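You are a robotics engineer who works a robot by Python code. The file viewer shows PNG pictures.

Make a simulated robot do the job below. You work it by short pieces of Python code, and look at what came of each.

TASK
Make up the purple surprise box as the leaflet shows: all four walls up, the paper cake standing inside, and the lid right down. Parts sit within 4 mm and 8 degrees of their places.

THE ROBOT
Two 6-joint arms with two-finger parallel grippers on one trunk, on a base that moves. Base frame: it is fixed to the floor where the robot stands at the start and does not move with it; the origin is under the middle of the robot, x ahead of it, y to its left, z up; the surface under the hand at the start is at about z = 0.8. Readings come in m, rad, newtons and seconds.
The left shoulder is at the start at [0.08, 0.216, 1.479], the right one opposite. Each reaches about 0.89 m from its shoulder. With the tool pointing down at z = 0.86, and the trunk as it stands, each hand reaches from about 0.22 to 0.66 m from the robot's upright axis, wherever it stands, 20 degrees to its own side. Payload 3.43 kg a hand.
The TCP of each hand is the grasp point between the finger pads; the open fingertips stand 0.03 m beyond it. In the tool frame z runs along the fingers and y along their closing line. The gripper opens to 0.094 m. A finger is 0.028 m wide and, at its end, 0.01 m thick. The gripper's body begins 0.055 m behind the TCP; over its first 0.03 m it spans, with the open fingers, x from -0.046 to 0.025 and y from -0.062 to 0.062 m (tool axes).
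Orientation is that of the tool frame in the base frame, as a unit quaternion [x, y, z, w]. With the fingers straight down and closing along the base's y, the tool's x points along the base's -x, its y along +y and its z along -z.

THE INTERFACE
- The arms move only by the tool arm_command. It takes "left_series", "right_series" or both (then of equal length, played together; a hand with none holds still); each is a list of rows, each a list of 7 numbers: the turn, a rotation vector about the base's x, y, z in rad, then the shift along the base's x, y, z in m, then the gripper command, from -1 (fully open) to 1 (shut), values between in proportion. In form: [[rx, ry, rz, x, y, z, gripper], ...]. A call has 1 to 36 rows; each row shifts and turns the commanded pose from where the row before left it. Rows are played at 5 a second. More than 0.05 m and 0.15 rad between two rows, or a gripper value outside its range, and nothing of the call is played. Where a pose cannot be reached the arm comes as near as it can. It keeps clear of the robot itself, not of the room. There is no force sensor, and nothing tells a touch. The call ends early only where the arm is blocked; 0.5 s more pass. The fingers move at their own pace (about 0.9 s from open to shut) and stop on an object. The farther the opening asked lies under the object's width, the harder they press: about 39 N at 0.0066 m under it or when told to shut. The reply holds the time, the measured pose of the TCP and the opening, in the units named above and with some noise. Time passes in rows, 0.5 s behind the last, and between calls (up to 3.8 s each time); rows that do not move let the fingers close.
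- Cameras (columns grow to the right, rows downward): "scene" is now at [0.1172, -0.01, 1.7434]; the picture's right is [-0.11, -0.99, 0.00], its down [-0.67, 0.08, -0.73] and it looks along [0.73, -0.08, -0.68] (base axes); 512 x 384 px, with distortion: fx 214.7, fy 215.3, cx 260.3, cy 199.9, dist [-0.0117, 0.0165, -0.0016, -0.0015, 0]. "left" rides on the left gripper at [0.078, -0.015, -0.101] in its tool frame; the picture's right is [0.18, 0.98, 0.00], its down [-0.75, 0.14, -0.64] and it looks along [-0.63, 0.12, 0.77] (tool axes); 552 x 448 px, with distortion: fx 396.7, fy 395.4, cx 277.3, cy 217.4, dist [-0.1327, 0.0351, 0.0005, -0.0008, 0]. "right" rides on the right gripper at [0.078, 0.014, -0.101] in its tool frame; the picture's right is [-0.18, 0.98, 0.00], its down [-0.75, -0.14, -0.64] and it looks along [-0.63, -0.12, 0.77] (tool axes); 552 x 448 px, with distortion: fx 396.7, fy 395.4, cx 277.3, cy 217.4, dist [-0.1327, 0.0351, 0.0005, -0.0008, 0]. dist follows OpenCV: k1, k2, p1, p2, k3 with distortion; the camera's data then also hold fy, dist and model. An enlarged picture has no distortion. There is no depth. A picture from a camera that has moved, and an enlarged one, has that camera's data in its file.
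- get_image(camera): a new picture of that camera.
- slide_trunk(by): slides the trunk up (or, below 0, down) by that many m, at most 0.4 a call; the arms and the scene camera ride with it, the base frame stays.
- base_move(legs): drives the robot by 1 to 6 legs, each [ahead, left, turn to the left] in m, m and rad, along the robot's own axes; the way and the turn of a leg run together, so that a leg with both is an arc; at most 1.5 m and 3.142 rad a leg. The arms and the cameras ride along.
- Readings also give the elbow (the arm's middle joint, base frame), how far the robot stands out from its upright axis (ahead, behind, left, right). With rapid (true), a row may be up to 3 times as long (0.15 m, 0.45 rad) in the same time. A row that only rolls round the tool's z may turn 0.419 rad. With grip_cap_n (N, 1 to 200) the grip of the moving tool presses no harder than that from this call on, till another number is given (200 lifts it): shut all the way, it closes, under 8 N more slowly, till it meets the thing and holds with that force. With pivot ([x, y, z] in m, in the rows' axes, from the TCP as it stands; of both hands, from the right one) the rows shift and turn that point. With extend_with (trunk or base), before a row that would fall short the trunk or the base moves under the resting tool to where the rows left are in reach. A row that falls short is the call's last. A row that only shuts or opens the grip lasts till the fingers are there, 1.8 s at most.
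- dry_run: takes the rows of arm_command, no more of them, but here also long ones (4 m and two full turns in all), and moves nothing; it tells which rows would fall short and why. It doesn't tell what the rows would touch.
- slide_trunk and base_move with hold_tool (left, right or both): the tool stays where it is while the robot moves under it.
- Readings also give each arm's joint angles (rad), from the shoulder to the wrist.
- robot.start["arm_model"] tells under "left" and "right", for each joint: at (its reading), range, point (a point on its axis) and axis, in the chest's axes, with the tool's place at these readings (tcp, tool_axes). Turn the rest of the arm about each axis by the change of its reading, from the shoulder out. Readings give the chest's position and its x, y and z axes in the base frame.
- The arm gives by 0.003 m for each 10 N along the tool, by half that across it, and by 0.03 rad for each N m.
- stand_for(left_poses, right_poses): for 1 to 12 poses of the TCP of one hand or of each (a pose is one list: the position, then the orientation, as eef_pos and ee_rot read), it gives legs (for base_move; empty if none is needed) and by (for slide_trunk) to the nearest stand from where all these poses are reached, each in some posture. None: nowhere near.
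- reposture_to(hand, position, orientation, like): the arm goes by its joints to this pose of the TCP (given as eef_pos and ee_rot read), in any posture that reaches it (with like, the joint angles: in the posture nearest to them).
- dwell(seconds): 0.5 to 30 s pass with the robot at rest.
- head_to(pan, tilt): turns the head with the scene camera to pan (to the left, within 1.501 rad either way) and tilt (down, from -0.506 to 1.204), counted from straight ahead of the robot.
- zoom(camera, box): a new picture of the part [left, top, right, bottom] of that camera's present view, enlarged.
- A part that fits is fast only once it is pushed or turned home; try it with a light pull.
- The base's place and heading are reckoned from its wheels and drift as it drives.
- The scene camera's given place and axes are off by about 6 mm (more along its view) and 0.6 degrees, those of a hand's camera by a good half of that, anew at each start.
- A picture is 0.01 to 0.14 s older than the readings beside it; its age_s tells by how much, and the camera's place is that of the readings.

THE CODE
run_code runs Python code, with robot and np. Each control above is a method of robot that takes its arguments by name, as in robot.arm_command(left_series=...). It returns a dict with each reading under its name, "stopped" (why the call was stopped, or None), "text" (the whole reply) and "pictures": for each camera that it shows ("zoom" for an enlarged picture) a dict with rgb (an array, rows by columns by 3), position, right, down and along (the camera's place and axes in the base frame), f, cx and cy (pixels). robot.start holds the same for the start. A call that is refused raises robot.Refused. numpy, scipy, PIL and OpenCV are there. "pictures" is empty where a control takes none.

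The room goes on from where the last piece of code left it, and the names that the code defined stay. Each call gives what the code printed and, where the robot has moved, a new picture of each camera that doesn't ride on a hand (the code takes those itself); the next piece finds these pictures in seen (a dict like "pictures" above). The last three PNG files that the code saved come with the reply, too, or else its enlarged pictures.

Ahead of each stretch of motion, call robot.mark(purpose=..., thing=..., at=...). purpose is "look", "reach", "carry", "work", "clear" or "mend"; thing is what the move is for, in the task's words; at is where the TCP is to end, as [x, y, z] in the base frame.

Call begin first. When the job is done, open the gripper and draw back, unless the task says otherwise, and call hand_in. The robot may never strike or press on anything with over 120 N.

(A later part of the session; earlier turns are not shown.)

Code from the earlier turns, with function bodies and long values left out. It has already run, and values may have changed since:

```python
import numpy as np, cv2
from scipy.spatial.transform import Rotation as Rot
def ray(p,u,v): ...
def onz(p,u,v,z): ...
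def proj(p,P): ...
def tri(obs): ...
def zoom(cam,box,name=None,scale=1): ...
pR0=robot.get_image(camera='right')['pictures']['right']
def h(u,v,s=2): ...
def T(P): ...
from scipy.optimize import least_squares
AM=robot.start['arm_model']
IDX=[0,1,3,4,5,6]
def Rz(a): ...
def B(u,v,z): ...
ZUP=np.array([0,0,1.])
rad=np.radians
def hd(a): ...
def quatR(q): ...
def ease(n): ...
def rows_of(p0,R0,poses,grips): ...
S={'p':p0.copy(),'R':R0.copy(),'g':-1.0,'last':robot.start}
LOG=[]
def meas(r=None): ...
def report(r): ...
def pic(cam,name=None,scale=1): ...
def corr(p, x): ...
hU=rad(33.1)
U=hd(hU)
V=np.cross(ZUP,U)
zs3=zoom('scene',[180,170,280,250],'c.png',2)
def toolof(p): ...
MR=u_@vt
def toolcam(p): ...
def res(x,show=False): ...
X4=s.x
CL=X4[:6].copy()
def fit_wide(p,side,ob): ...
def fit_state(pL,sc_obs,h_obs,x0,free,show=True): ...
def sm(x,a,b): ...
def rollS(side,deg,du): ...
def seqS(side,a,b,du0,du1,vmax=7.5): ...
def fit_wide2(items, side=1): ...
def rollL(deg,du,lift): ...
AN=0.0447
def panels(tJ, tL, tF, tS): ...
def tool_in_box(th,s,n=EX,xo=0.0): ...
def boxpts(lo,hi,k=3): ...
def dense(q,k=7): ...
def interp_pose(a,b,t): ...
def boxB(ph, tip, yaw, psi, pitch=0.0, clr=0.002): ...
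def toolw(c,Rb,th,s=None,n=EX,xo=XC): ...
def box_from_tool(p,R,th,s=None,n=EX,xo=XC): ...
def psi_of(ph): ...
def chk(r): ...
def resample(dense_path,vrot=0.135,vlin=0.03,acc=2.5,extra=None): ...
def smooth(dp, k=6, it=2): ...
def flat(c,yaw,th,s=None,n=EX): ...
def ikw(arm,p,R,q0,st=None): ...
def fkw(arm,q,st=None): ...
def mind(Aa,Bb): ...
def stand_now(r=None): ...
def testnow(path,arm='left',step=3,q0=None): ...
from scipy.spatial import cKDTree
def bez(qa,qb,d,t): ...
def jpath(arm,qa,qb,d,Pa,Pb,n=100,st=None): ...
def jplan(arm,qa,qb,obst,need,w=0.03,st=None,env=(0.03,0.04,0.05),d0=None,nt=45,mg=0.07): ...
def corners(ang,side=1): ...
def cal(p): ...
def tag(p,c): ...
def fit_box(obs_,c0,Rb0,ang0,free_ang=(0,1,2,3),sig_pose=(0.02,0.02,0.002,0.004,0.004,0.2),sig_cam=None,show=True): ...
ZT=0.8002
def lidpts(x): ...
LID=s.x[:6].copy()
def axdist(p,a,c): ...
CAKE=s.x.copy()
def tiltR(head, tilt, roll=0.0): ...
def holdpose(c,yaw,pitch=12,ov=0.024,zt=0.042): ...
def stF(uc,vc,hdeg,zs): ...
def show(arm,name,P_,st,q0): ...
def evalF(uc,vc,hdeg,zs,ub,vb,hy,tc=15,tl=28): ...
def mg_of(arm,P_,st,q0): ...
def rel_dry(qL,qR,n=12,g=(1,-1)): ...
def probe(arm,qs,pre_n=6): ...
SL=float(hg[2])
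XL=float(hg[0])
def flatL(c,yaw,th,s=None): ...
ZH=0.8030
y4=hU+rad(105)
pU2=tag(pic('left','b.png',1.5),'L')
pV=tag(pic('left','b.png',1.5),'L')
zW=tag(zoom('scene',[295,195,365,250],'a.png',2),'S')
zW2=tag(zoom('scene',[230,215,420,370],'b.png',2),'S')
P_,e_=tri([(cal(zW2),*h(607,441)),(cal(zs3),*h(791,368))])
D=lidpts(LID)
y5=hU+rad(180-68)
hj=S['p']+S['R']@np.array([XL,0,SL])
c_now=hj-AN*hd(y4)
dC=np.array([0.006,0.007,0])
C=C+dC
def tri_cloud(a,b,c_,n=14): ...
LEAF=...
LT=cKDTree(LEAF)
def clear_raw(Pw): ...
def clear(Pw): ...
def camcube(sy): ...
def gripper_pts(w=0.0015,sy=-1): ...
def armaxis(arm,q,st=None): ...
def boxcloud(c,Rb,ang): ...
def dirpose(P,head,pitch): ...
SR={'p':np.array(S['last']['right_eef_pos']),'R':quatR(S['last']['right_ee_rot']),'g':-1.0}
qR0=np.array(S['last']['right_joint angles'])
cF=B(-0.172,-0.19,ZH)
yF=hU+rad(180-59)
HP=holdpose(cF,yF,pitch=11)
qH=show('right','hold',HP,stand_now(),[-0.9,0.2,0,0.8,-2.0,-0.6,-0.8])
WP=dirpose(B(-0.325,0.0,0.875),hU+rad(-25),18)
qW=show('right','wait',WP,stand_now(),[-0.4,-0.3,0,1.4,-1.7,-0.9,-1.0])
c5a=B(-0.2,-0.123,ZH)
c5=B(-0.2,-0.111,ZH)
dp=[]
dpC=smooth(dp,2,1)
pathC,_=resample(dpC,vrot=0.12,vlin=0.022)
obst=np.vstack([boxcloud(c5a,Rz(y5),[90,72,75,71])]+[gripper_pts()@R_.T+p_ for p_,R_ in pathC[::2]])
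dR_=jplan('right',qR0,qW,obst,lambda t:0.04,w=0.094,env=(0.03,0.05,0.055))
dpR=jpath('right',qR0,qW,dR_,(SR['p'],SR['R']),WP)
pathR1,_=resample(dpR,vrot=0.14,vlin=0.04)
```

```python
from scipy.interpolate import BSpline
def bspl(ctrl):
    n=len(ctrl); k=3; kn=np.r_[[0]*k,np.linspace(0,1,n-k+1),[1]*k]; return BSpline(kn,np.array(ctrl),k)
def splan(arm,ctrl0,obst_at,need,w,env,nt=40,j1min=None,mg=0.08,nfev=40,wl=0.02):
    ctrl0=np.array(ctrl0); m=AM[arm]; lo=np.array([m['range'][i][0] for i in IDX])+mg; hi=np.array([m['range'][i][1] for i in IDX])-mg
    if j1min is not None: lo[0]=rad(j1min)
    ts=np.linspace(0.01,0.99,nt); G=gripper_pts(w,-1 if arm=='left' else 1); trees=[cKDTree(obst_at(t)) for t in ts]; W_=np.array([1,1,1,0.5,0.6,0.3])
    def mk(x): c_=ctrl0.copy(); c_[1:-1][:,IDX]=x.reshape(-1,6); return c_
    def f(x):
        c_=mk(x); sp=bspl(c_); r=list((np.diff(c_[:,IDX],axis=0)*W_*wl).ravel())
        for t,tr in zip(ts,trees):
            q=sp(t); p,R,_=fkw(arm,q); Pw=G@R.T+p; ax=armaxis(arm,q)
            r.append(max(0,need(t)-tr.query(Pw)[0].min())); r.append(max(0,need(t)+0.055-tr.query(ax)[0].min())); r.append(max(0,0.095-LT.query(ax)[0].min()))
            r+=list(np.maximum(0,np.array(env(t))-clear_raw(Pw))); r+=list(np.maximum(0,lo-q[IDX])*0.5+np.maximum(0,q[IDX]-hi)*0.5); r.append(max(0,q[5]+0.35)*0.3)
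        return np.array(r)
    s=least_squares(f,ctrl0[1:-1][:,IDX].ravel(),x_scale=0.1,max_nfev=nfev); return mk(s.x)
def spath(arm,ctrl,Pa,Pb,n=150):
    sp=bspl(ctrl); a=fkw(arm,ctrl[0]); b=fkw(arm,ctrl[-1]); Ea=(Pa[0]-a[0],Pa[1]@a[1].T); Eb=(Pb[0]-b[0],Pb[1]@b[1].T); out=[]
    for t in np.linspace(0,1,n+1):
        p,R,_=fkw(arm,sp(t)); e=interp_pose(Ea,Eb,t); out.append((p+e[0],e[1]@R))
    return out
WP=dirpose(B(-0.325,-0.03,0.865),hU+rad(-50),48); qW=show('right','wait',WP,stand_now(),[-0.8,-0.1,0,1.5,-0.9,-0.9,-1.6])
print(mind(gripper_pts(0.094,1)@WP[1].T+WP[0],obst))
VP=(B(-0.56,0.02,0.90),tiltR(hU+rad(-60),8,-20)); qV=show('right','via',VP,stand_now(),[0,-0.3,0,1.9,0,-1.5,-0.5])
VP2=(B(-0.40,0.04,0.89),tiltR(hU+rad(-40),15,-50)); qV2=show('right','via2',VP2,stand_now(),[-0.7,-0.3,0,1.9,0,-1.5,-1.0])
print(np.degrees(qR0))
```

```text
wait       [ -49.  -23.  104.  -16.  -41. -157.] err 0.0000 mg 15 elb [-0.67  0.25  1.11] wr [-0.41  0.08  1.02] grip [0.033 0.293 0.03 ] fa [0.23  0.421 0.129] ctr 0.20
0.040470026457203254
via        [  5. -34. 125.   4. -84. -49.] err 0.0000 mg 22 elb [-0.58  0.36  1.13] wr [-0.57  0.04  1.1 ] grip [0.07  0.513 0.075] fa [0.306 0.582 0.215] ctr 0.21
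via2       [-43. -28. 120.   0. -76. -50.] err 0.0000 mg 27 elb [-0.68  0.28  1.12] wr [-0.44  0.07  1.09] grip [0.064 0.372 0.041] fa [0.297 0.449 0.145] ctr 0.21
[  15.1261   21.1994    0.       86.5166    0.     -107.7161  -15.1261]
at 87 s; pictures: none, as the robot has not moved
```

```python
pathCb,_=resample([flatL(c5+(c5a-c5)*sm(136.5-th,0,22),y5,th) for th in np.linspace(136.5,92,25)],vrot=0.12)
leftA=pathC+pathCb
GH=flatL(cF+0.085*ZUP,yF,88)
def leftcloud(P_,ang_box,q0=[0,0.3,0,1.5,0,-1.9,2.0]):
    c_,Rb_=box_from_tool(*P_,ang_box,s=SL,xo=XL); return np.vstack([gripper_pts()@P_[1].T+P_[0],boxcloud(c_,Rb_,[ang_box,72,75,71])])
obA=np.vstack([obst,leftcloud(pathCb[-1],92)])
qV2=ikw('right',B(-0.405,0.035,0.895),tiltR(hU+rad(-45),15,-45),qV2)[0]; VP2=fkw('right',qV2)[:2]
ctrlA=splan('right',[qR0,qR0*0.6+qV*0.4,qV,qV*0.4+qV2*0.6,qV2],lambda t:obA,lambda t:0.04,0.094,lambda t:(0.04,0.05,0.05),j1min=-52)
dpRA=spath('right',ctrlA,(SR['p'],SR['R']),VP2)
def resample_n(dp,n,vrot=0.14,vlin=0.04,acc=3):
    cs=[0]
    for (a,Ra),(b,Rb_) in zip(dp[:-1],dp[1:]): cs.append(cs[-1]+max(1e-9,np.hypot(Rot.from_matrix(Rb_@Ra.T).magnitude()/vrot,np.linalg.norm(b-a)/vlin)))
    cs=np.array(cs); i_=np.arange(n)+0.5; w=np.minimum(1,np.minimum(i_,n-i_)/acc); out=[]
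    for t in np.cumsum(w)/w.sum():
        x=t*cs[-1]; i=min(max(np.searchsorted(cs,x)-1,0),len(cs)-2); out.append(interp_pose(dp[i],dp[i+1],(x-cs[i])/(cs[i+1]-cs[i])))
    return out
rightA=resample_n(dpRA,len(leftA))
print(len(leftA),[np.round(T(p_),2).tolist() for p_,_ in rightA[::2]])
print(np.min([clear(gripper_pts(0.094,1)@R_.T+p_) for p_,R_ in rightA],axis=0),min(mind(gripper_pts(0.094,1)@R_.T+p_,obA) for p_,R_ in rightA))
_=testnow(rightA,'right',4)
rl=rows_of(S['p'],S['R'],leftA,1); rr=rows_of(SR['p'],SR['R'],rightA,-1)
print(np.linalg.norm(np.array(rr)[:,:3],axis=1).max(),np.linalg.norm(np.array(rr)[:,3:6],axis=1).max())
print(robot.dry_run(left_series=rl,right_series=rr)['text'])
# second stretch
dpLB=[interp_pose(pathCb[-1],GH,t) for t in np.linspace(0,1,31)]
dpLB=[(p_+(GH[0][2]-pathCb[-1][0][2])*(np.sin(0.5*np.pi*t)-t)*ZUP,R_) for (p_,R_),t in zip(dpLB,np.linspace(0,1,31))]
def obB(t): return leftcloud(dpLB[int(30*sm(t,0,0.42))],68)
ctrlB=splan('right',[qV2,qV2*0.75+qH*0.25+rad(np.array([-6,0,0,0,20,0,-30])),qV2*0.5+qH*0.5+rad(np.array([-5,3,0,0,15,10,-40])),qV2*0.2+qH*0.8+rad(np.array([-2,0,0,5,10,0,-15])),qH],obB,lambda t:0.03-0.018*sm(t,0.8,1),0.094,lambda t:(0.03-0.023*sm(t,0.7,1),0.05,0.04),j1min=-54.5)
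dpRB=spath('right',ctrlB,VP2,HP); rightB,ixB=resample(dpRB,vrot=0.14,vlin=0.03)
print(len(rightB),[np.round(T(p_),3).tolist() for p_,_ in rightB[::2]])
print([clear(gripper_pts(0.094,1)@R_.T+p_)[[0,2]].tolist() for p_,R_ in rightB]); print([float(round(mind(gripper_pts(0.094,1)@R_.T+p_,obB(t)),3)) for (p_,R_),t in zip(rightB,ixB)])
_=testnow(rightB,'right',3,q0=qV2)
```

```text
26 [[-0.65, -0.28, 0.98], [-0.64, -0.26, 0.97], [-0.63, -0.22, 0.95], [-0.62, -0.18, 0.93], [-0.61, -0.14, 0.92], [-0.59, -0.09, 0.91], [-0.58, -0.04, 0.9], [-0.56, 0.02, 0.89], [-0.54, 0.08, 0.88], [-0.51, 0.09, 0.87], [-0.47, 0.08, 0.87], [-0.43, 0.05, 0.88], [-0.41, 0.04, 0.89]]
[0.041 0.378 0.038] 0.10329054372827079
1         [  14.   19.   88.   -1. -108.  -18.] err 0.0000 mg 7 elb [-0.6   0.03  1.12] wr [-0.64 -0.28  1.18]
5         [   9.    9.   95.   -8. -109.  -34.] err 0.0000 mg 6 elb [-0.58  0.1   1.1 ] wr [-0.6  -0.22  1.14]
9         [   2.   -3.  103.  -14. -110.  -47.] err 0.0000 mg 5 elb [-0.58  0.17  1.09] wr [-0.55 -0.15  1.11]
13        [ -10.  -17.  111.  -14. -110.  -51.] err 0.0000 mg 5 elb [-0.6   0.26  1.1 ] wr [-0.51 -0.05  1.08]
17        [ -28.  -30.  117.   -3. -104.  -41.] err 0.0000 mg 11 elb [-0.66  0.31  1.12] wr [-0.48  0.05  1.07]
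21        [-39. -30. 120.  -0. -86. -40.] err 0.0000 mg 27 elb [-0.68  0.29  1.12] wr [-0.46  0.07  1.08]
25        [-43. -29. 121.  -1. -77. -41.] err 0.0000 mg 26 elb [-0.68  0.28  1.12] wr [-0.44  0.07  1.09]
end       [-43. -29. 121.  -1. -77. -41.] err 0.0000 mg 26 elb [-0.68  0.28  1.12] wr [-0.44  0.07  1.09]
0.10193669889329625 0.0313026773830654
every row is in reach
30 [[-0.403, 0.037, 0.895], [-0.385, 0.049, 0.893], [-0.364, 0.063, 0.892], [-0.343, 0.074, 0.893], [-0.322, 0.081, 0.894], [-0.301, 0.079, 0.894], [-0.282, 0.065, 0.892], [-0.268, 0.039, 0.889], [-0.259, 0.006, 0.885], [-0.255, -0.029, 0.879], [-0.255, -0.064, 0.871], [-0.257, -0.099, 0.862], [-0.254, -0.132, 0.855], [-0.229, -0.151, 0.851], [-0.202, -0.148, 0.843]]
[[0.071, 0.039], [0.071, 0.042], [0.07, 0.049], [0.07, 0.055], [0.071, 0.06], [0.074, 0.068], [0.079, 0.069], [0.084, 0.056], [0.089, 0.045], [0.094, 0.039], [0.094, 0.04], [0.083, 0.043], [0.068, 0.043], [0.053, 0.046], [0.041, 0.047], [0.035, 0.049], [0.03, 0.05], [0.03, 0.053], [0.03, 0.054], [0.031, 0.053], [0.031, 0.052], [0.031, 0.05], [0.032, 0.046], [0.026, 0.041], [0.022, 0.041], [0.022, 0.045], [0.021, 0.05], [0.014, 0.052], [0.01, 0.048], [0.008, 0.047]]
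[0.125, 0.122, 0.111, 0.103, 0.095, 0.097, 0.099, 0.101, 0.105, 0.11, 0.119, 0.123, 0.126, 0.112, 0.098, 0.084, 0.073, 0.062, 0.053, 0.045, 0.038, 0.033, 0.03, 0.03, 0.034, 0.032, 0.029, 0.026, 0.026, 0.027]
1         [-44. -28. 120.   1. -77. -45.] err 0.0000 mg 27 elb [-0.68  0.28  1.12] wr [-0.44  0.07  1.09]
4         [-47. -27. 119.   7. -74. -63.] err 0.0000 mg 28 elb [-0.68  0.27  1.11] wr [-0.43  0.08  1.09]
7         [-50. -26. 117.  12. -71. -82.] err 0.0000 mg 30 elb [-0.68  0.26  1.11] wr [-0.41  0.08  1.08]
10        [ -53.  -23.  114.   14.  -67. -102.] err 0.0000 mg 33 elb [-0.67  0.24  1.11] wr [-0.4   0.08  1.07]
13        [ -54.  -20.  110.    9.  -61. -118.] err 0.0000 mg 37 elb [-0.65  0.23  1.1 ] wr [-0.38  0.08  1.07]
16        [ -54.  -16.  105.   -2.  -55. -128.] err 0.0000 mg 42 elb [-0.63  0.22  1.1 ] wr [-0.36  0.07  1.05]
19        [ -54.  -12.   98.  -18.  -49. -131.] err 0.0000 mg 41 elb [-0.61  0.21  1.09] wr [-0.34  0.06  1.03]
22        [ -55.   -8.   86.  -43.  -43. -120.] err 0.0000 mg 52 elb [-0.59  0.2   1.09] wr [-0.32  0.05  0.99]
25        [-54.  -0.  66. -85. -38. -86.] err 0.0000 mg 53 elb [-0.55  0.17  1.09] wr [-0.31  0.04  0.93]
28        [ -53.    7.   47. -125.  -36.  -43.] err 0.0000 mg 39 elb [-0.51  0.15  1.1 ] wr [-0.3   0.03  0.88]
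end       [ -53.    8.   46. -128.  -36.  -40.] err 0.0000 mg 36 elb [-0.5   0.15  1.1 ] wr [-0.3   0.03  0.88]
at 87 s; pictures: scene
```

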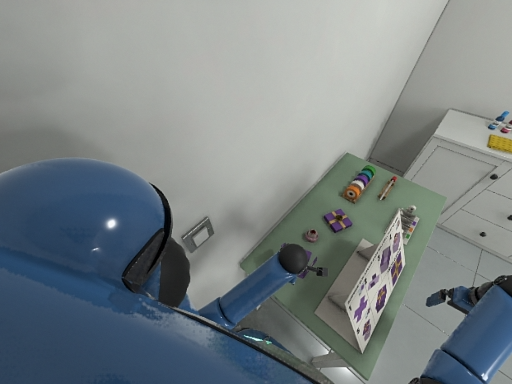

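```python
def reportR(r):
    p=np.array(r['right_eef_pos']); R=quatR(r['right_ee_rot'])
    print('R: p',p,'dp mm',np.round((p-SR['p'])*1e3,1),'dR deg',np.round(np.degrees(Rot.from_matrix(R@SR['R'].T).as_rotvec()),2),'w',r['right_gripper_width'],'q',np.round(np.degrees(r['right_joint angles'])))
def go2(left=None,right=None,gl=None,gr=None,**kw):
    a={}
    if left is not None: a['left_series']=rows_of(S['p'],S['R'],left,S['g'] if gl is None else gl)
    if right is not None: a['right_series']=rows_of(SR['p'],SR['R'],right,SR['g'] if gr is None else gr)
    r=robot.arm_command(**a,**kw); S['last']=r; LOG.append(r['text'])
    if left is not None: S['p'],S['R'],S['g']=left[-1][0].copy(),left[-1][1].copy(),a['left_series'][-1][6]
    if right is not None: SR['p'],SR['R'],SR['g']=right[-1][0].copy(),right[-1][1].copy(),a['right_series'][-1][6]
    report(r); reportR(r); chk(r); return r
robot.mark(purpose='work',thing='purple surprise box (crease the fourth wall)',at=leftA[-1][0].tolist())
r=go2(leftA,rightA,1,-1)
pX=tag(pic('left','a.png',1.5),'L'); pXr=tag(pic('right','b.png',1.5),'R'); z=zoom('scene',[240,215,380,330],'c.png',2)
```

```text
t 92.2 stopped None p [ 0.6643 -0.0123  0.8966] dp mm [-1.2 -1.2  0.5] dR deg [ 0.27 -0.13  0.08] w 0.0003 q [ -17.   -3.    0.  102.    1. -100.  123.] chest [0.3289, 0.2185, 1.4536]
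R: p [ 0.4417 -0.0169  0.8945] dp mm [ 0.6 -2.  -0.5] dR deg [0.22 0.05 0.21] w 0.094 q [-42. -28.   0. 121.  -1. -77. -41.]
at 92 s; pictures: scene, a.png, b.png, c.png
```

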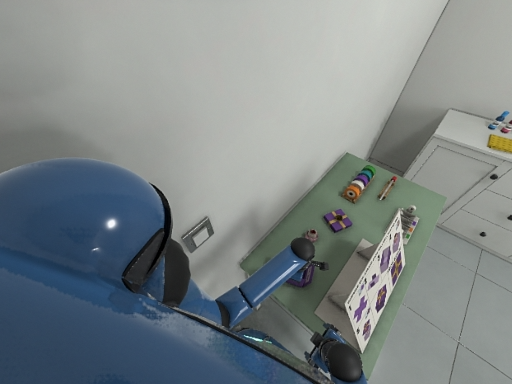

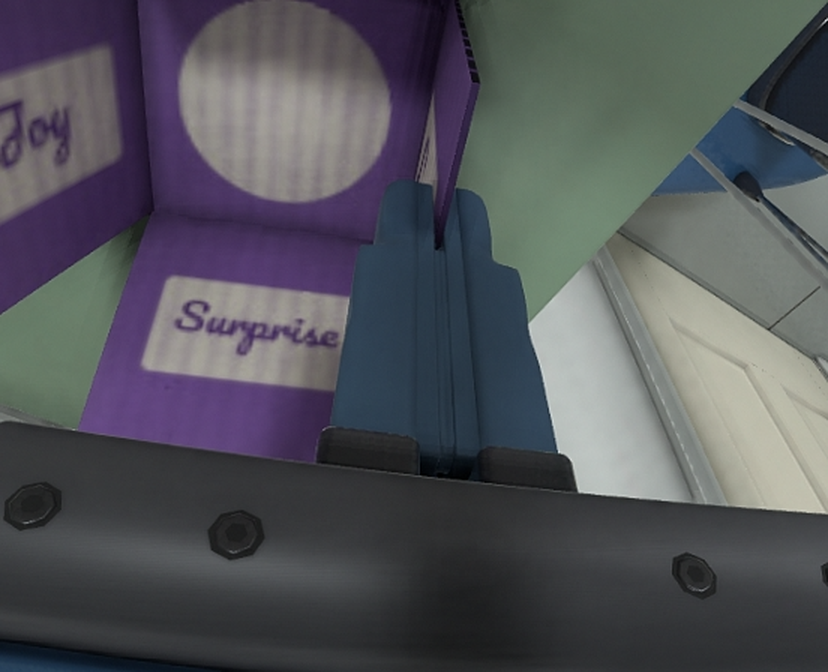

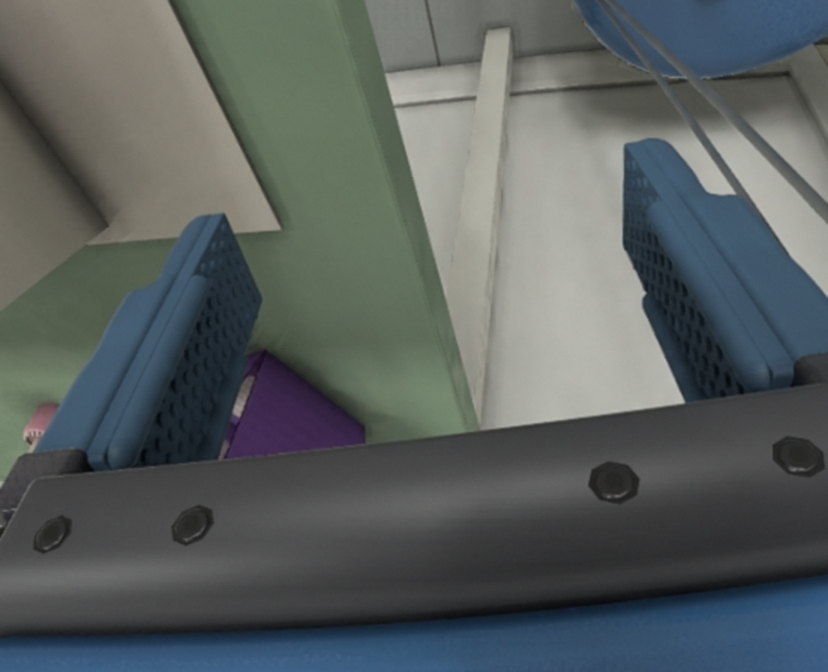

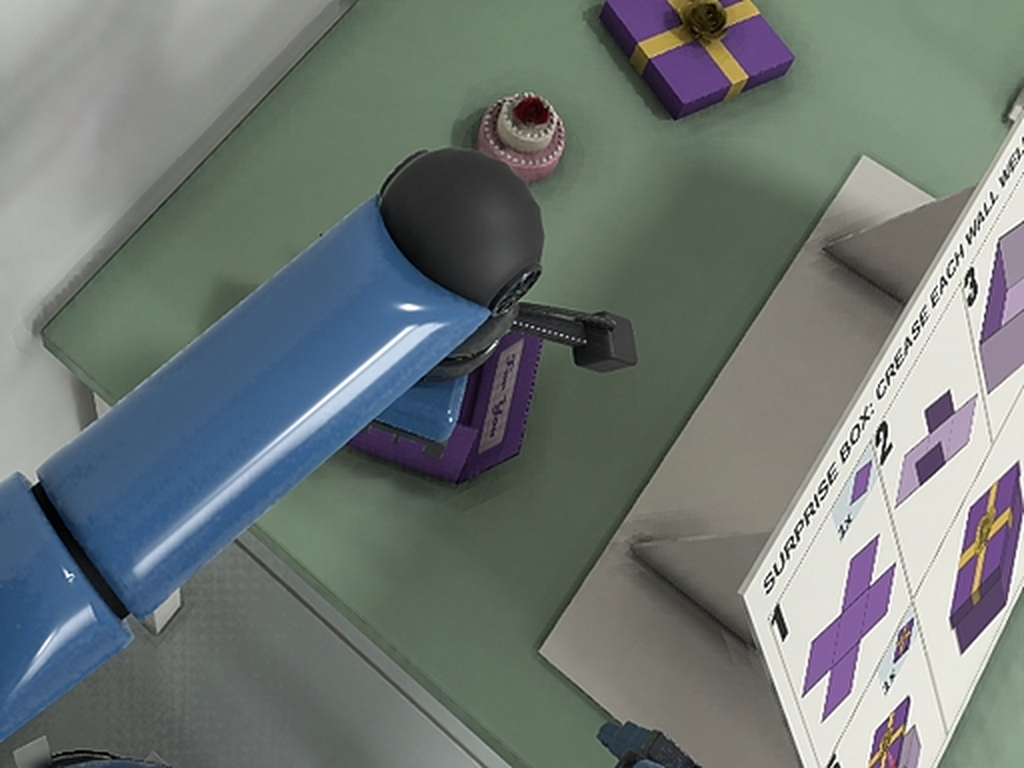

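```python
nB=len(rightB); leftB=resample_n(dpLB,11); leftB+= [leftB[-1]]*(nB-11)
rl=rows_of(S['p'],S['R'],leftB,1); rr=rows_of(SR['p'],SR['R'],rightB,-1)
print(robot.dry_run(left_series=rl,right_series=rr)['text'])
down=[flatL(cF+hz*ZUP,yF,th) for hz,th in ((0.06,89),(0.04,90),(0.02,92),(0.0,94))]
print(robot.dry_run(left_series=rows_of(S['p'],S['R'],leftB+down,1),right_series=rows_of(SR['p'],SR['R'],rightB+[HP]*4,-1))['text'])
print([float(round(mind(gripper_pts(0.094,1)@Rr.T+pr,leftcloud(Pl,68)),3)) for Pl,(pr,Rr) in zip(leftB,rightB)])
print([float(round(mind(gripper_pts(0.094,1)@HP[1].T+HP[0],gripper_pts()@R_.T+p_),3)) for p_,R_ in down])
```

```text
every row is in reach
every row is in reach
[0.126, 0.124, 0.116, 0.115, 0.12, 0.13, 0.14, 0.146, 0.151, 0.154, 0.152, 0.147, 0.137, 0.118, 0.101, 0.086, 0.073, 0.062, 0.053, 0.045, 0.038, 0.033, 0.03, 0.03, 0.034, 0.032, 0.029, 0.026, 0.026, 0.027]
[0.047, 0.037, 0.03, 0.024]
at 92 s; pictures: scene
```

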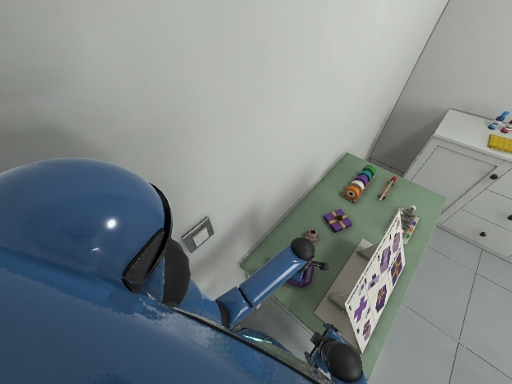

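```python
robot.mark(purpose='reach',thing='purple surprise box (right hand to hold the walls square)',at=HP[0].tolist())
r=go2(leftB,rightB,1,-1)
pY=tag(pic('left','a.png',2),'L'); pYr=tag(pic('right','b.png',2),'R'); zY=tag(zoom('scene',[265,220,345,310],'c.png',2),'S')
```

```text
t 98.5 stopped None p [ 0.714  -0.0547  0.982 ] dp mm [-2.3 -0.1  0.9] dR deg [-0.07 -0.15 -0.09] w 0.0003 q [ -14.    6.    0.  107.   -1. -111.  128.] chest [0.3293, 0.2184, 1.4536]
R: p [ 0.7114 -0.054   0.8429] dp mm [-2.  -0.1  0.7] dR deg [-0.08  0.08  0.23] w 0.094 q [ -53.    8.    0.   46. -128.  -36.  -41.]
at 99 s; pictures: scene, a.png, b.png, c.png
```

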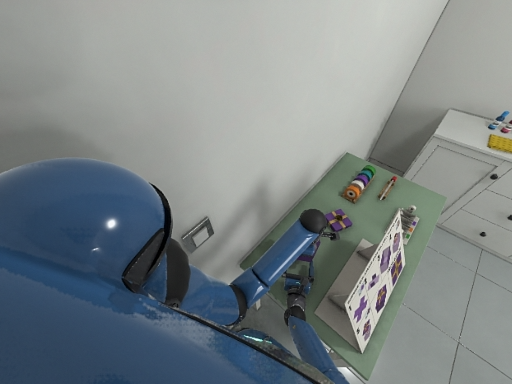

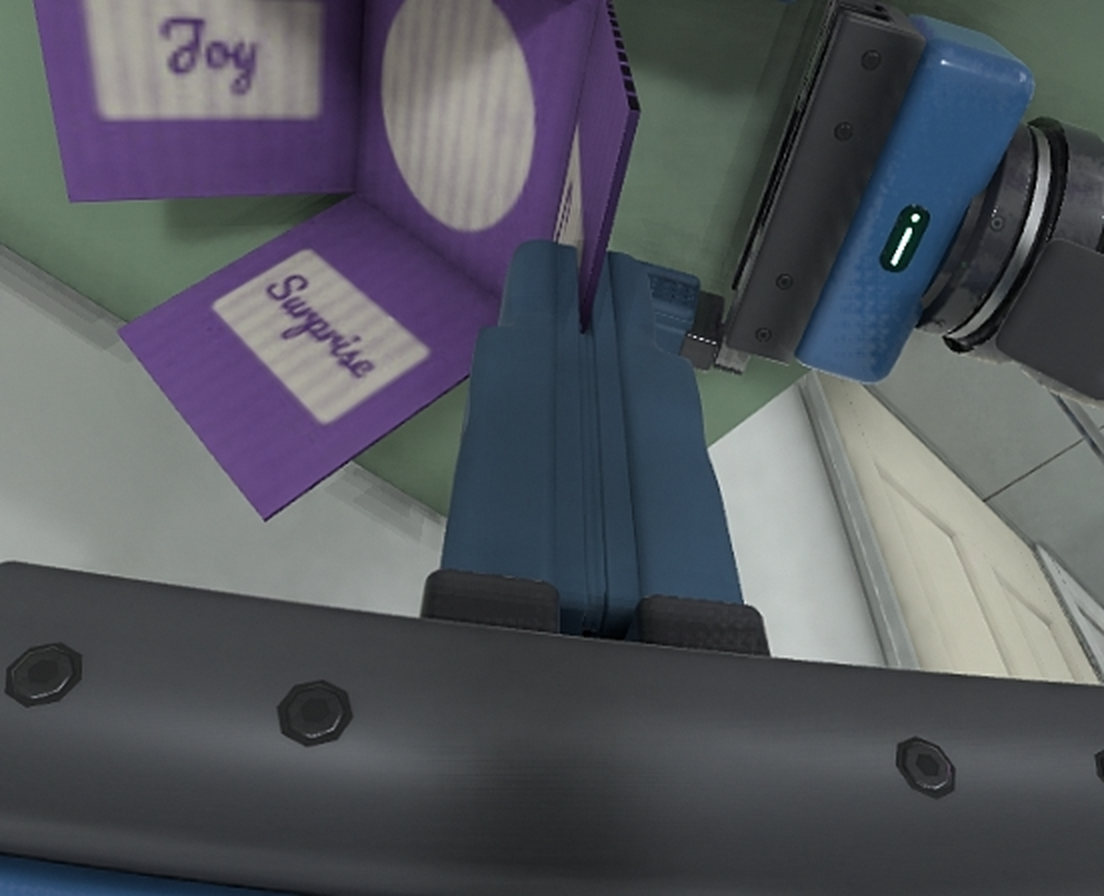

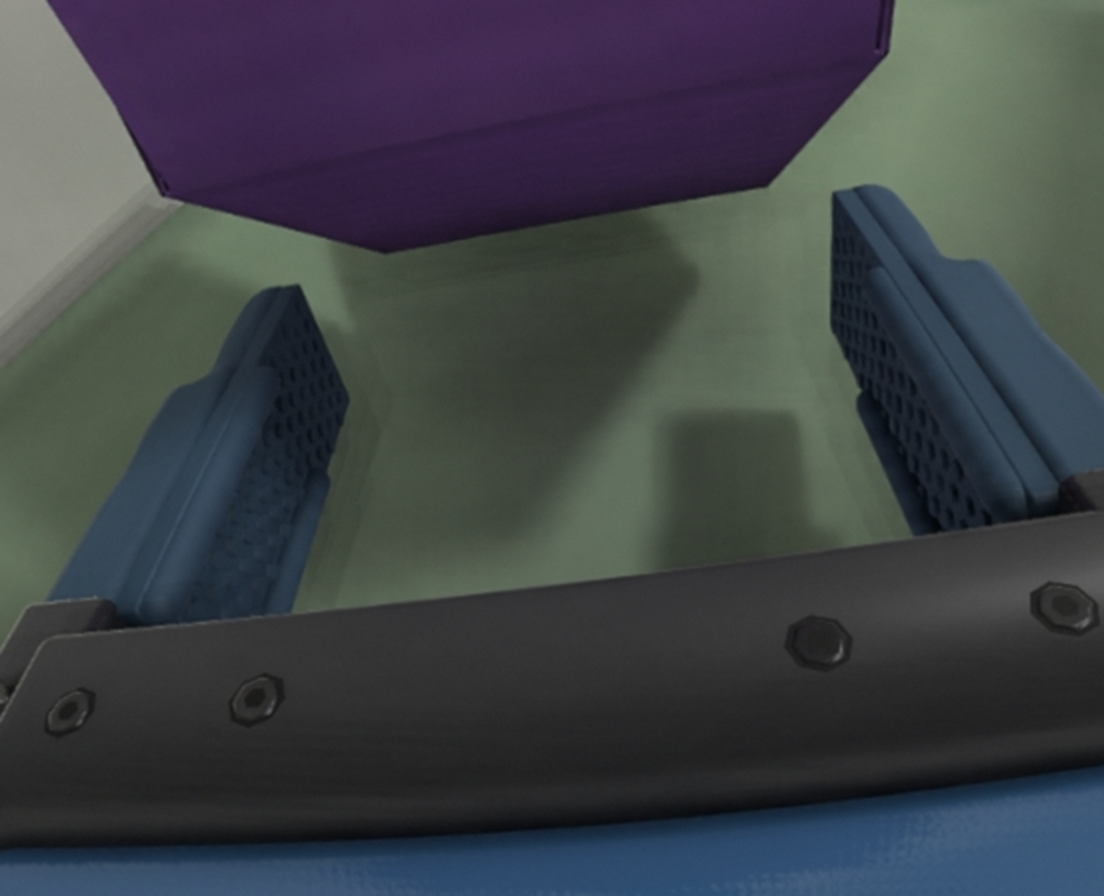

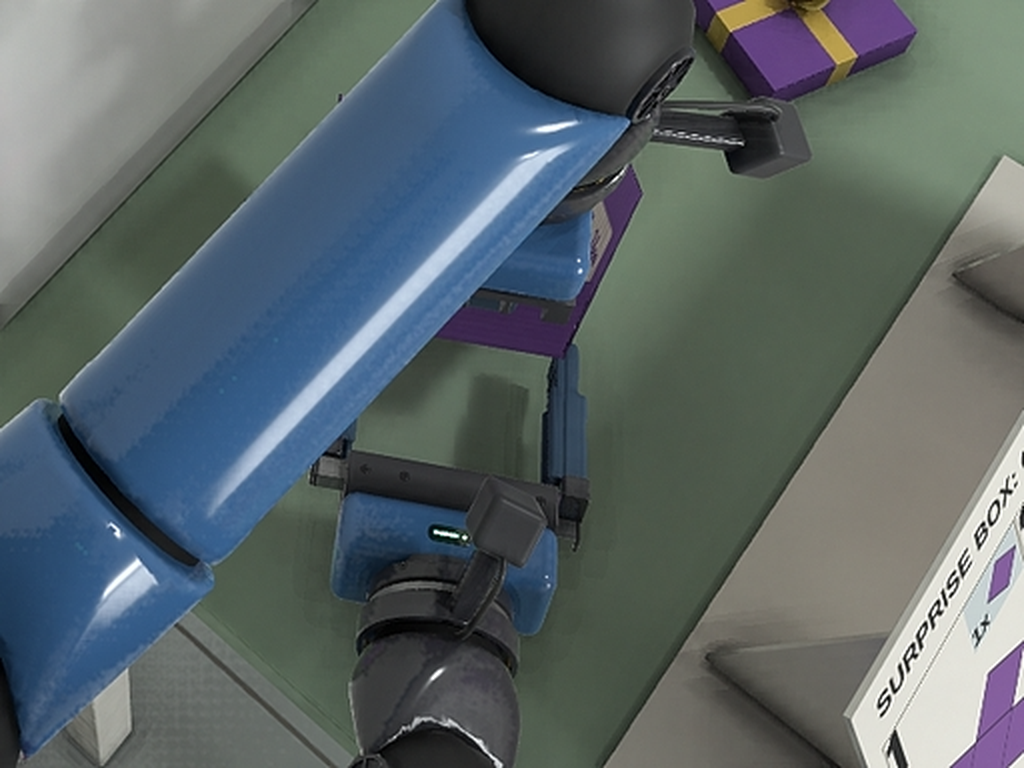

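```python
zr1=tag(zoom('right',[60,70,220,230],'a.png',2),'R'); zr2=tag(zoom('right',[350,5,510,185],'b.png',2),'R')
```

```text
at 99 s; pictures: a.png, b.png
```

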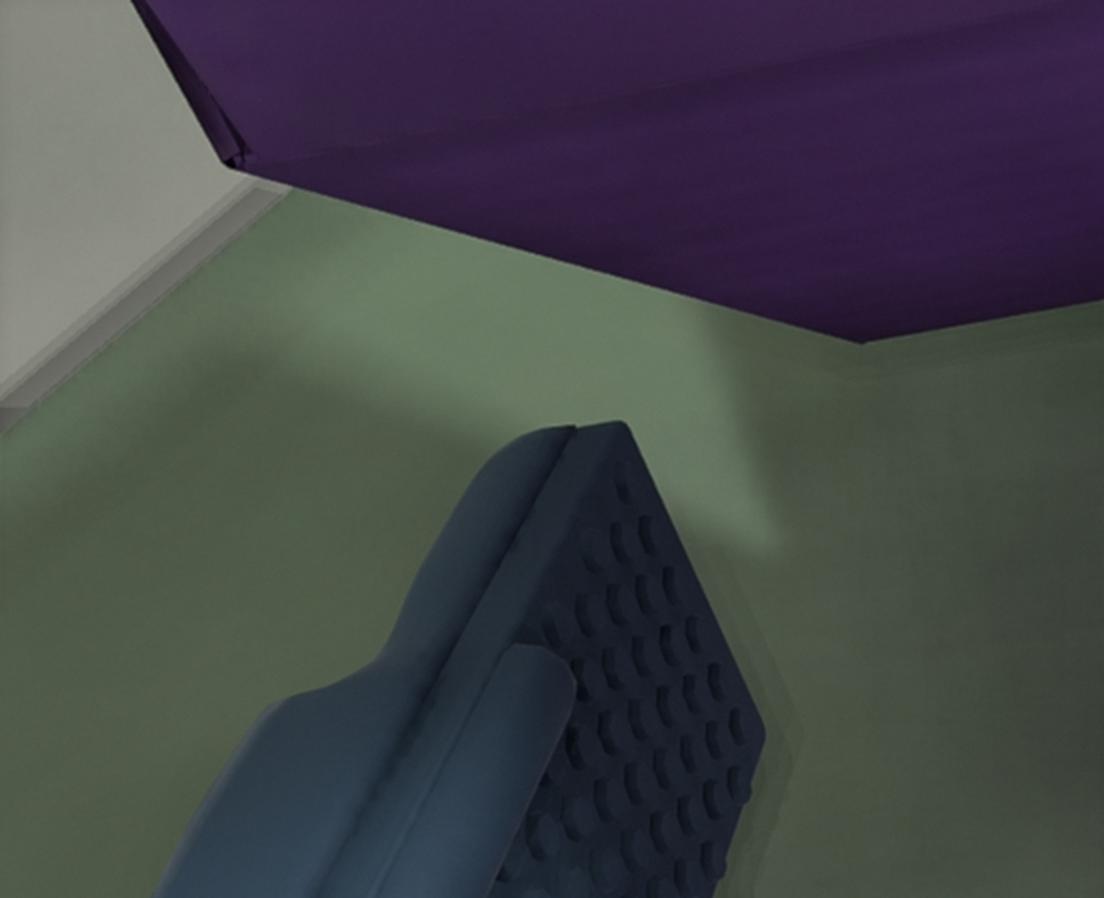

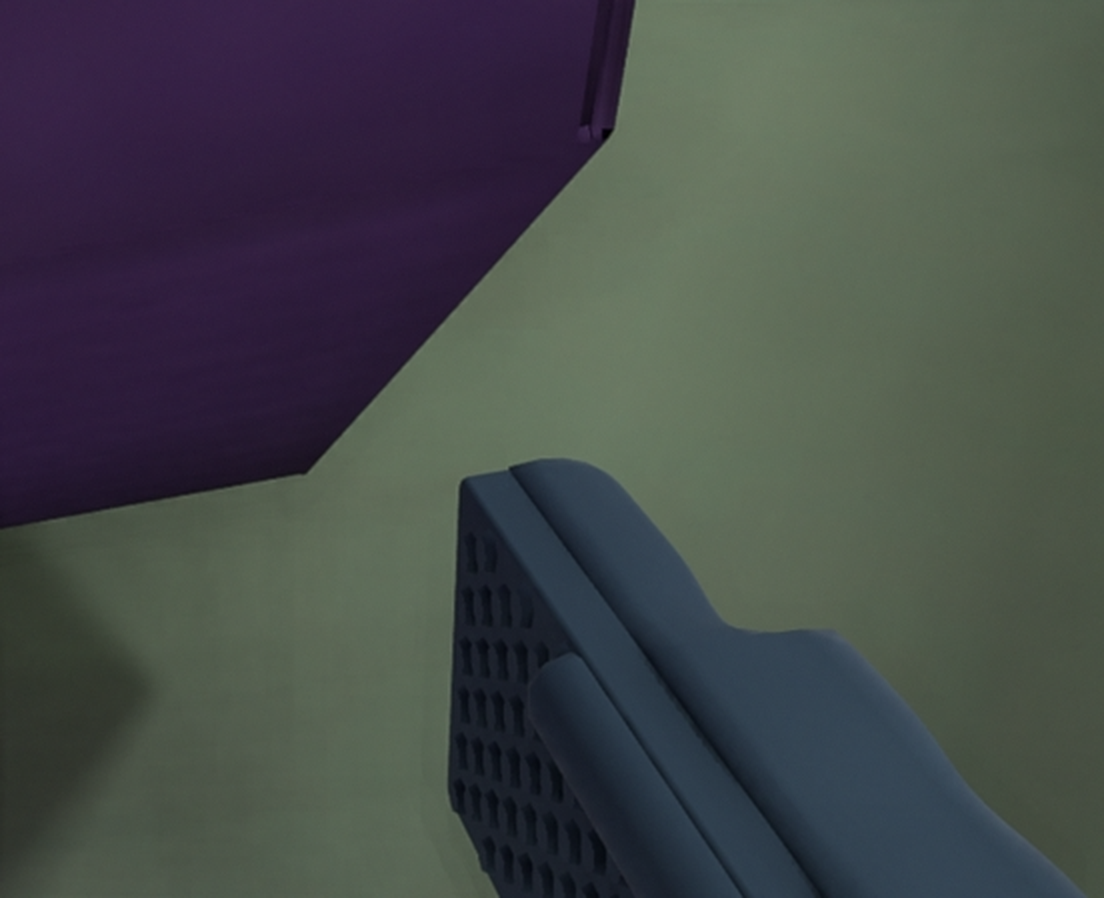

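```python
MPR=np.array([0.0782,0.0145,-0.1011]); 
_A=np.c_[[-0.184,0.983,0.0],[-0.7533,-0.1412,-0.6423],[-0.6314,-0.1182,0.7664]]; u_,_,vt=np.linalg.svd(_A); MRR=u_@vt
def toolcamR(p):
    q=dict(p); q['position']=MPR.copy(); q['right'],q['down'],q['along']=MRR.T; return q
def toolofR(p):
    A_=np.c_[p['right'],p['down'],p['along']]; u_,_,vt=np.linalg.svd(A_); R=(u_@vt)@MRR.T
    return np.array(p['position'])-R@MPR,R
print(toolofR(pR0),robot.start['right_eef_pos'])
q=corr(toolcam(pY),CL); SC=[]
for a in ((43,673),(315,712),(925,767)):
    o,d_=ray(q,*h(*a)); SC.append(o+d_*(0.025-o[0])/d_[0])
print(np.array(SC))
FG=X4[20:23]
fo=[(zr1,(1,-1),(626,421)),(zr1,(-1,-1),(766,735)),(zr2,(1,1),(461,479)),(zr2,(-1,1),(448,803))]
y1=abs(SC[0][1]); y2=(abs(SC[1][1])+abs(SC[2][1]))/2; zs_=np.mean([s_[2] for s_ in SC])
so=[((0.025,-y1,zs_),(70,712)),((0.025,-y2,zs_),(257,699)),((0.025,y2,zs_),(818,643)),((0.025,y1,zs_),(1063,607))]
def f(x): return np.r_[np.concatenate([(proj(corr(toolcamR(p),x),np.array([sx*FG[0],sy*FG[1],FG[2]]))-h(*a))/2 for p,(sx,sy),a in fo]),np.concatenate([(proj(corr(toolcamR(pYr),x),np.array(P_))-h(*a))/1.5 for P_,a in so]),x[:3]/[0.003,0.003,0.008],x[3:]/0.006]
s=least_squares(f,np.zeros(6),x_scale=0.001); CR=s.x.copy(); print(CR,s.fun.round(1),np.sqrt(np.diag(np.linalg.inv(s.jac.T@s.jac))))
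```

```text
(array([ 0.5424, -0.3402,  1.0102]), array([[-1.    , -0.0002,  0.0001],
       [-0.0002,  1.    ,  0.0005],
       [-0.0001,  0.0005, -1.    ]])) [0.5429, -0.3406, 1.0101]
[[ 0.025  -0.0399 -0.0659]
 [ 0.025  -0.0221 -0.066 ]
 [ 0.025   0.021  -0.0661]]
[-0.0017  0.0015  0.0038 -0.0018 -0.0059 -0.0006] [ 0.1 -0.   0.4 -0.  -0.6  1.2 -0.6 -1.3 -0.7 -0.2  0.8 -0.1 -0.8 -0.
  1.2  0.3 -0.6  0.5  0.5 -0.3 -1.  -0.1] [0.0003 0.0002 0.0002 0.0021 0.0022 0.0022]
at 99 s; pictures: none, as the robot has not moved
```

```python
ob=[(pY,k,a) for k,a in {'LFi':(629,109),'JSi':(69,202),'SJi':(118,329),'SLi':(264,518),'JSi0':(357,193)}.items()]
pl,Rl=toolof(pY); c0_,Rb0_=box_from_tool(pl,Rl,67,s=SL,xo=XL)
def fit_held(ob,pl,Rl,ang0,free=(0,1,3)):
    def un(x):
        ang=np.array(ang0,float); ang[list(free)]=x[:len(free)]; z=x[len(free):]
        c_,Rb_=box_from_tool(pl+Rl@z[:3],Rl@Rot.from_rotvec(z[3:]).as_matrix(),ang[0],s=SL,xo=XL); return c_,Rb_,ang,z
    def f(x):
        c_,Rb_,ang,z=un(x); P=corners(ang)
        return np.r_[np.concatenate([(proj(cal(p),c_+Rb_@P[k])-h(*a))/0.6 for p,k,a in ob]),z[:3]/0.0006,z[3:]/0.008]
    s=least_squares(f,np.r_[np.array(ang0,float)[list(free)],np.zeros(6)],x_scale=np.r_[[1]*len(free),[0.001]*6]); c_,Rb_,ang,z=un(s.x)
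    print('ang',ang.round(1),'grip',z,'cost %.1f'%(2*s.cost)); return c_,Rb_,ang
cY,RbY,angY=fit_held(ob,pl,Rl,[67,72,75,71])
pr,Rr=toolofR(pYr); print('right tool',pr,pr-SR['p'])
def base_in_right(obr,c_,Rb_,pr,Rr,bw=None):
    cR=Rr.T@(c_-pr); RR=Rr.T@Rb_
    def f(x):
        R_=Rot.from_rotvec(x[3:6]).as_matrix()@RR
        return np.r_[np.concatenate([(proj(corr(toolcamR(p),CR),cR+x[:3]+R_@np.array([sx*x[7],sy*x[6],-0.0004]))-h(*a))/1.0 for p,(sx,sy),a in obr]),x[:3]/0.002,x[3:6]/0.012,(x[6]-0.0455)/0.0005,(x[7]-0.0454)/0.0003]
    s=least_squares(f,np.r_[np.zeros(6),0.0455,0.0454],x_scale=0.001); x=s.x; R_=Rot.from_rotvec(x[3:6]).as_matrix()@RR
    sd=np.sqrt(np.diag(np.linalg.inv(s.jac.T@s.jac)))
    print('shift',x[:3],sd[:3],'turn',np.degrees(x[3:6]).round(2),'half sizes',x[6:],sd[6:],'res',s.fun[:2*len(obr)].round(1))
    for sx,sy in ((1,-1),(1,1),(-1,-1),(-1,1)): print((sx,sy),'in tool',cR+x[:3]+R_@np.array([sx*x[7],sy*x[6],0]))
    return cR+x[:3],R_
cRt,RRt=base_in_right([(zr1,(1,-1),(226,164)),(zr2,(1,1),(612,132)),(zr1,(-1,-1),(863,344)),(zr2,(-1,1),(306,473))],cY,RbY,pr,Rr)
print('up in right tool',Rr.T@ZUP,'box y in tool',RRt[:,1],'box x',RRt[:,0])
```

```text
ang [44.3 69.2 75.  71.1] grip [ 0.0004 -0.0004  0.0006 -0.0018  0.0098 -0.0005] cost 7.0
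right tool [ 0.7101 -0.0562  0.8419] [-0.0033 -0.0024 -0.0003]
shift [-0.0024  0.0022 -0.0025] [0.0003 0.0001 0.0008] turn [ 0.04 -0.02  0.14] half sizes [0.045  0.0457] [0.0003 0.0003] res [ 0.2  0.1 -0.2 -0.1 -0.6 -0.2  0.5  0.1]
(1, -1) in tool [ 0.0466 -0.0451 -0.0049]
(1, 1) in tool [ 0.0472  0.045  -0.0052]
(-1, -1) in tool [-0.0027 -0.0445  0.072 ]
(-1, 1) in tool [-0.0021  0.0455  0.0717]
up in right tool [ 0.9817  0.001  -0.1906] box y in tool [ 0.0064  1.     -0.0027] box x [ 0.5395 -0.0057 -0.8419]
at 99 s; pictures: none, as the robot has not moved
```

```python
def s15(a): return (a[0]*2/1.5,a[1]*2/1.5)
for nm,p_,ob_ in (('after 76',pU2,{'LFi':(471,81),'JSi':(139,117),'SJi':(148,202),'SLi':(169,333),'JSi0':(330,138)}),('at 92',pX,{'LFi':(471,81),'JSi0':(153,211)})):
    print(nm); _=fit_held([(p_,k,s15(a)) for k,a in ob_.items()],*toolof(p_),[40 if nm[0:2]=='af' else 90,72,75,71],free=(0,1,3) if len(ob_)>2 else (0,))
ck=np.array([CAKE[0]+0.0015,CAKE[1]+0.0025,ZT])
CK=np.array([[r_*np.cos(a),r_*np.sin(a),z] for a in np.linspace(0,6.28,30) for r_,z in ((0.029,0.002),(0.029,0.014),(0.029,0.026),(0.019,0.036),(0.019,0.047),(0.011,0.057),(0.0,0.058))])
print('box to cake now',mind(boxcloud(cY,RbY,angY),CK+ck),'lowest',(boxcloud(cY,RbY,angY)[:,2]-ZT).min(),T(ck))
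for hz in (0.07,0.06,0.05,0.04,0.03,0.02,0.01,0):
    be=min(44,np.degrees(np.arcsin((hz+0.002)/0.0894))); P_=flatL(cF+hz*ZUP,yF,88); c_,Rb_=box_from_tool(*P_,88-be,s=SL,xo=XL)
    print(hz,round(be),round(mind(boxcloud(c_,Rb_,[88-be,72,75,71]),CK+ck),3))
for th in (115,120,124,128): show('left',str(th),flatL(cF,yF,th),stand_now(),[0,0.6,0,0.8,0,-1.9,1.8])
z=zoom('scene',[285,205,345,265],'a.png',2); z=zoom('left',[0,0,276,120],'b.png',2)
```

```text
after 76
ang [23.9 70.9 75.  70.7] grip [ 0.0006 -0.0005  0.0003  0.0018  0.0081 -0.0026] cost 3.7
at 92
ang [91.7 72.  75.  71. ] grip [ 0.0006 -0.0006  0.0002  0.0047  0.0015  0.0016] cost 2.7
box to cake now 0.012952496008991407 lowest 0.027301894684021555 [-0.1553 -0.317   0.8002]
0.07 44 0.006
0.06 44 0.006
0.05 36 0.006
0.04 28 0.011
0.03 21 0.018
0.02 14 0.024
0.01 8 0.03
0 1 0.033
115        [  -4.   24.   61.   12. -107.  120.] err 0.0000 mg 8 elb [-0.14  0.05  1.14] wr [-0.13 -0.26  1.07] grip [0.049 0.088 0.15 ] fa [0.273 0.138 0.252] ctr 0.33
120        [  -3.   30.   50.   14. -106.  118.] err 0.0000 mg 9 elb [-0.14  0.03  1.16] wr [-0.12 -0.28  1.06] grip [0.045 0.075 0.156] fa [0.261 0.126 0.261] ctr 0.36
124        [  -2.   35.   38.   15. -104.  116.] err 0.0000 mg 11 elb [-0.13 -0.    1.18] wr [-0.11 -0.29  1.05] grip [0.041 0.065 0.158] fa [0.25  0.117 0.269] ctr 0.38
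128        [ -1.  47.  12.  16. -94. 112.] err 0.0025 mg 10 elb [-0.12 -0.05  1.23] wr [-0.1  -0.31  1.04] grip [0.037 0.056 0.159] fa [0.24  0.108 0.279] ctr 0.42
at 99 s; pictures: a.png, b.png
```

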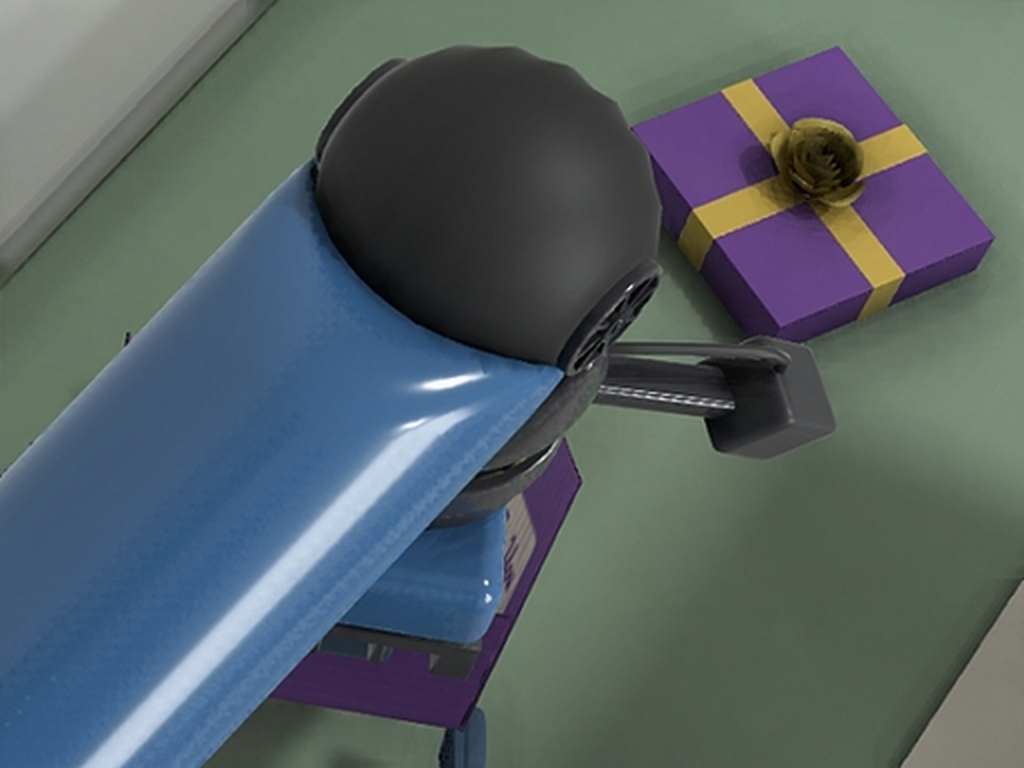

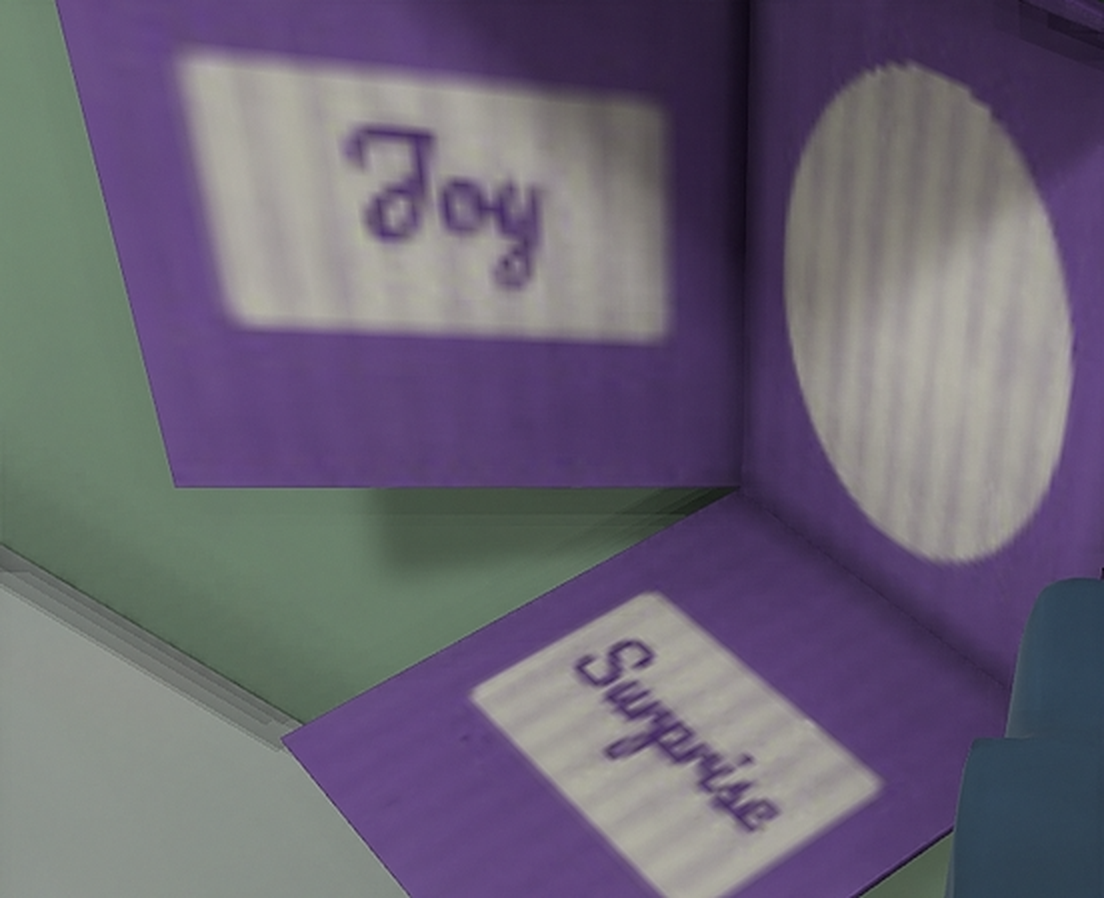

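```python
dF=hd(yF)
def desc(hz): 
    back=0.007*sm(hz,0.086,0.066)*sm(hz,0.0,0.035); th=88-4*sm(hz,0.086,0.066)+10*sm(hz,0.045,0.0)
    return flatL(cF+hz*ZUP+back*dF,yF,th)
for hz in (0.085,0.07,0.06,0.05,0.04,0.03,0.02,0.01,0):
    P_=desc(hz); th=np.degrees(np.arccos(-P_[1][:,2]@dF)); be=min(th-44.3,np.degrees(np.arcsin((hz+0.001)/0.0894))); c_,Rb_=box_from_tool(*P_,th-be,s=SL,xo=XL)
    print(hz,round(th),round(be),round(mind(boxcloud(c_,Rb_,[th-be,70,75,71]),CK+ck),3),round(mind(gripper_pts(0.094,1)@HP[1].T+HP[0]-0.003*dF,gripper_pts()@P_[1].T+P_[0]),3))
path=[desc(0.085-0.043*t) for t in ease(7)]
print(robot.dry_run(left_series=rows_of(S['p'],S['R'],path+[desc(0.042*(1-t)) for t in ease(7)],1))['text'])
robot.mark(purpose='work',thing='purple surprise box (lower it between the right fingers to square the walls)',at=desc(0)[0].tolist())
r=go2(path,None,1)
pZ=tag(pic('left','a.png',1.5),'L'); pZr=tag(pic('right','b.png',2),'R')
```

```text
0.085 88 44 0.012 0.058
0.07 84 40 0.013 0.039
0.06 84 40 0.007 0.029
0.05 84 35 0.008 0.02
0.04 84 27 0.016 0.015
0.03 87 20 0.022 0.015
0.02 90 14 0.026 0.019
0.01 93 7 0.03 0.021
0 94 1 0.033 0.022
every row is in reach
t 100.2 stopped None p [ 0.7022 -0.0509  0.9438] dp mm [-2.1 -2.1  6.1] dR deg [0.16 0.27 0.13] w 0.0003 q [ -17.    2.    0.  105.   -4. -102.  131.] chest [0.3292, 0.2185, 1.4536]
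R: p [ 0.7097 -0.056   0.8367] dp mm [-3.7 -2.1 -5.5] dR deg [-0.31  0.98  0.01] w 0.0941 q [ -53.    8.    0.   44. -128.  -36.  -41.]
at 100 s; pictures: scene, a.png, b.png
```

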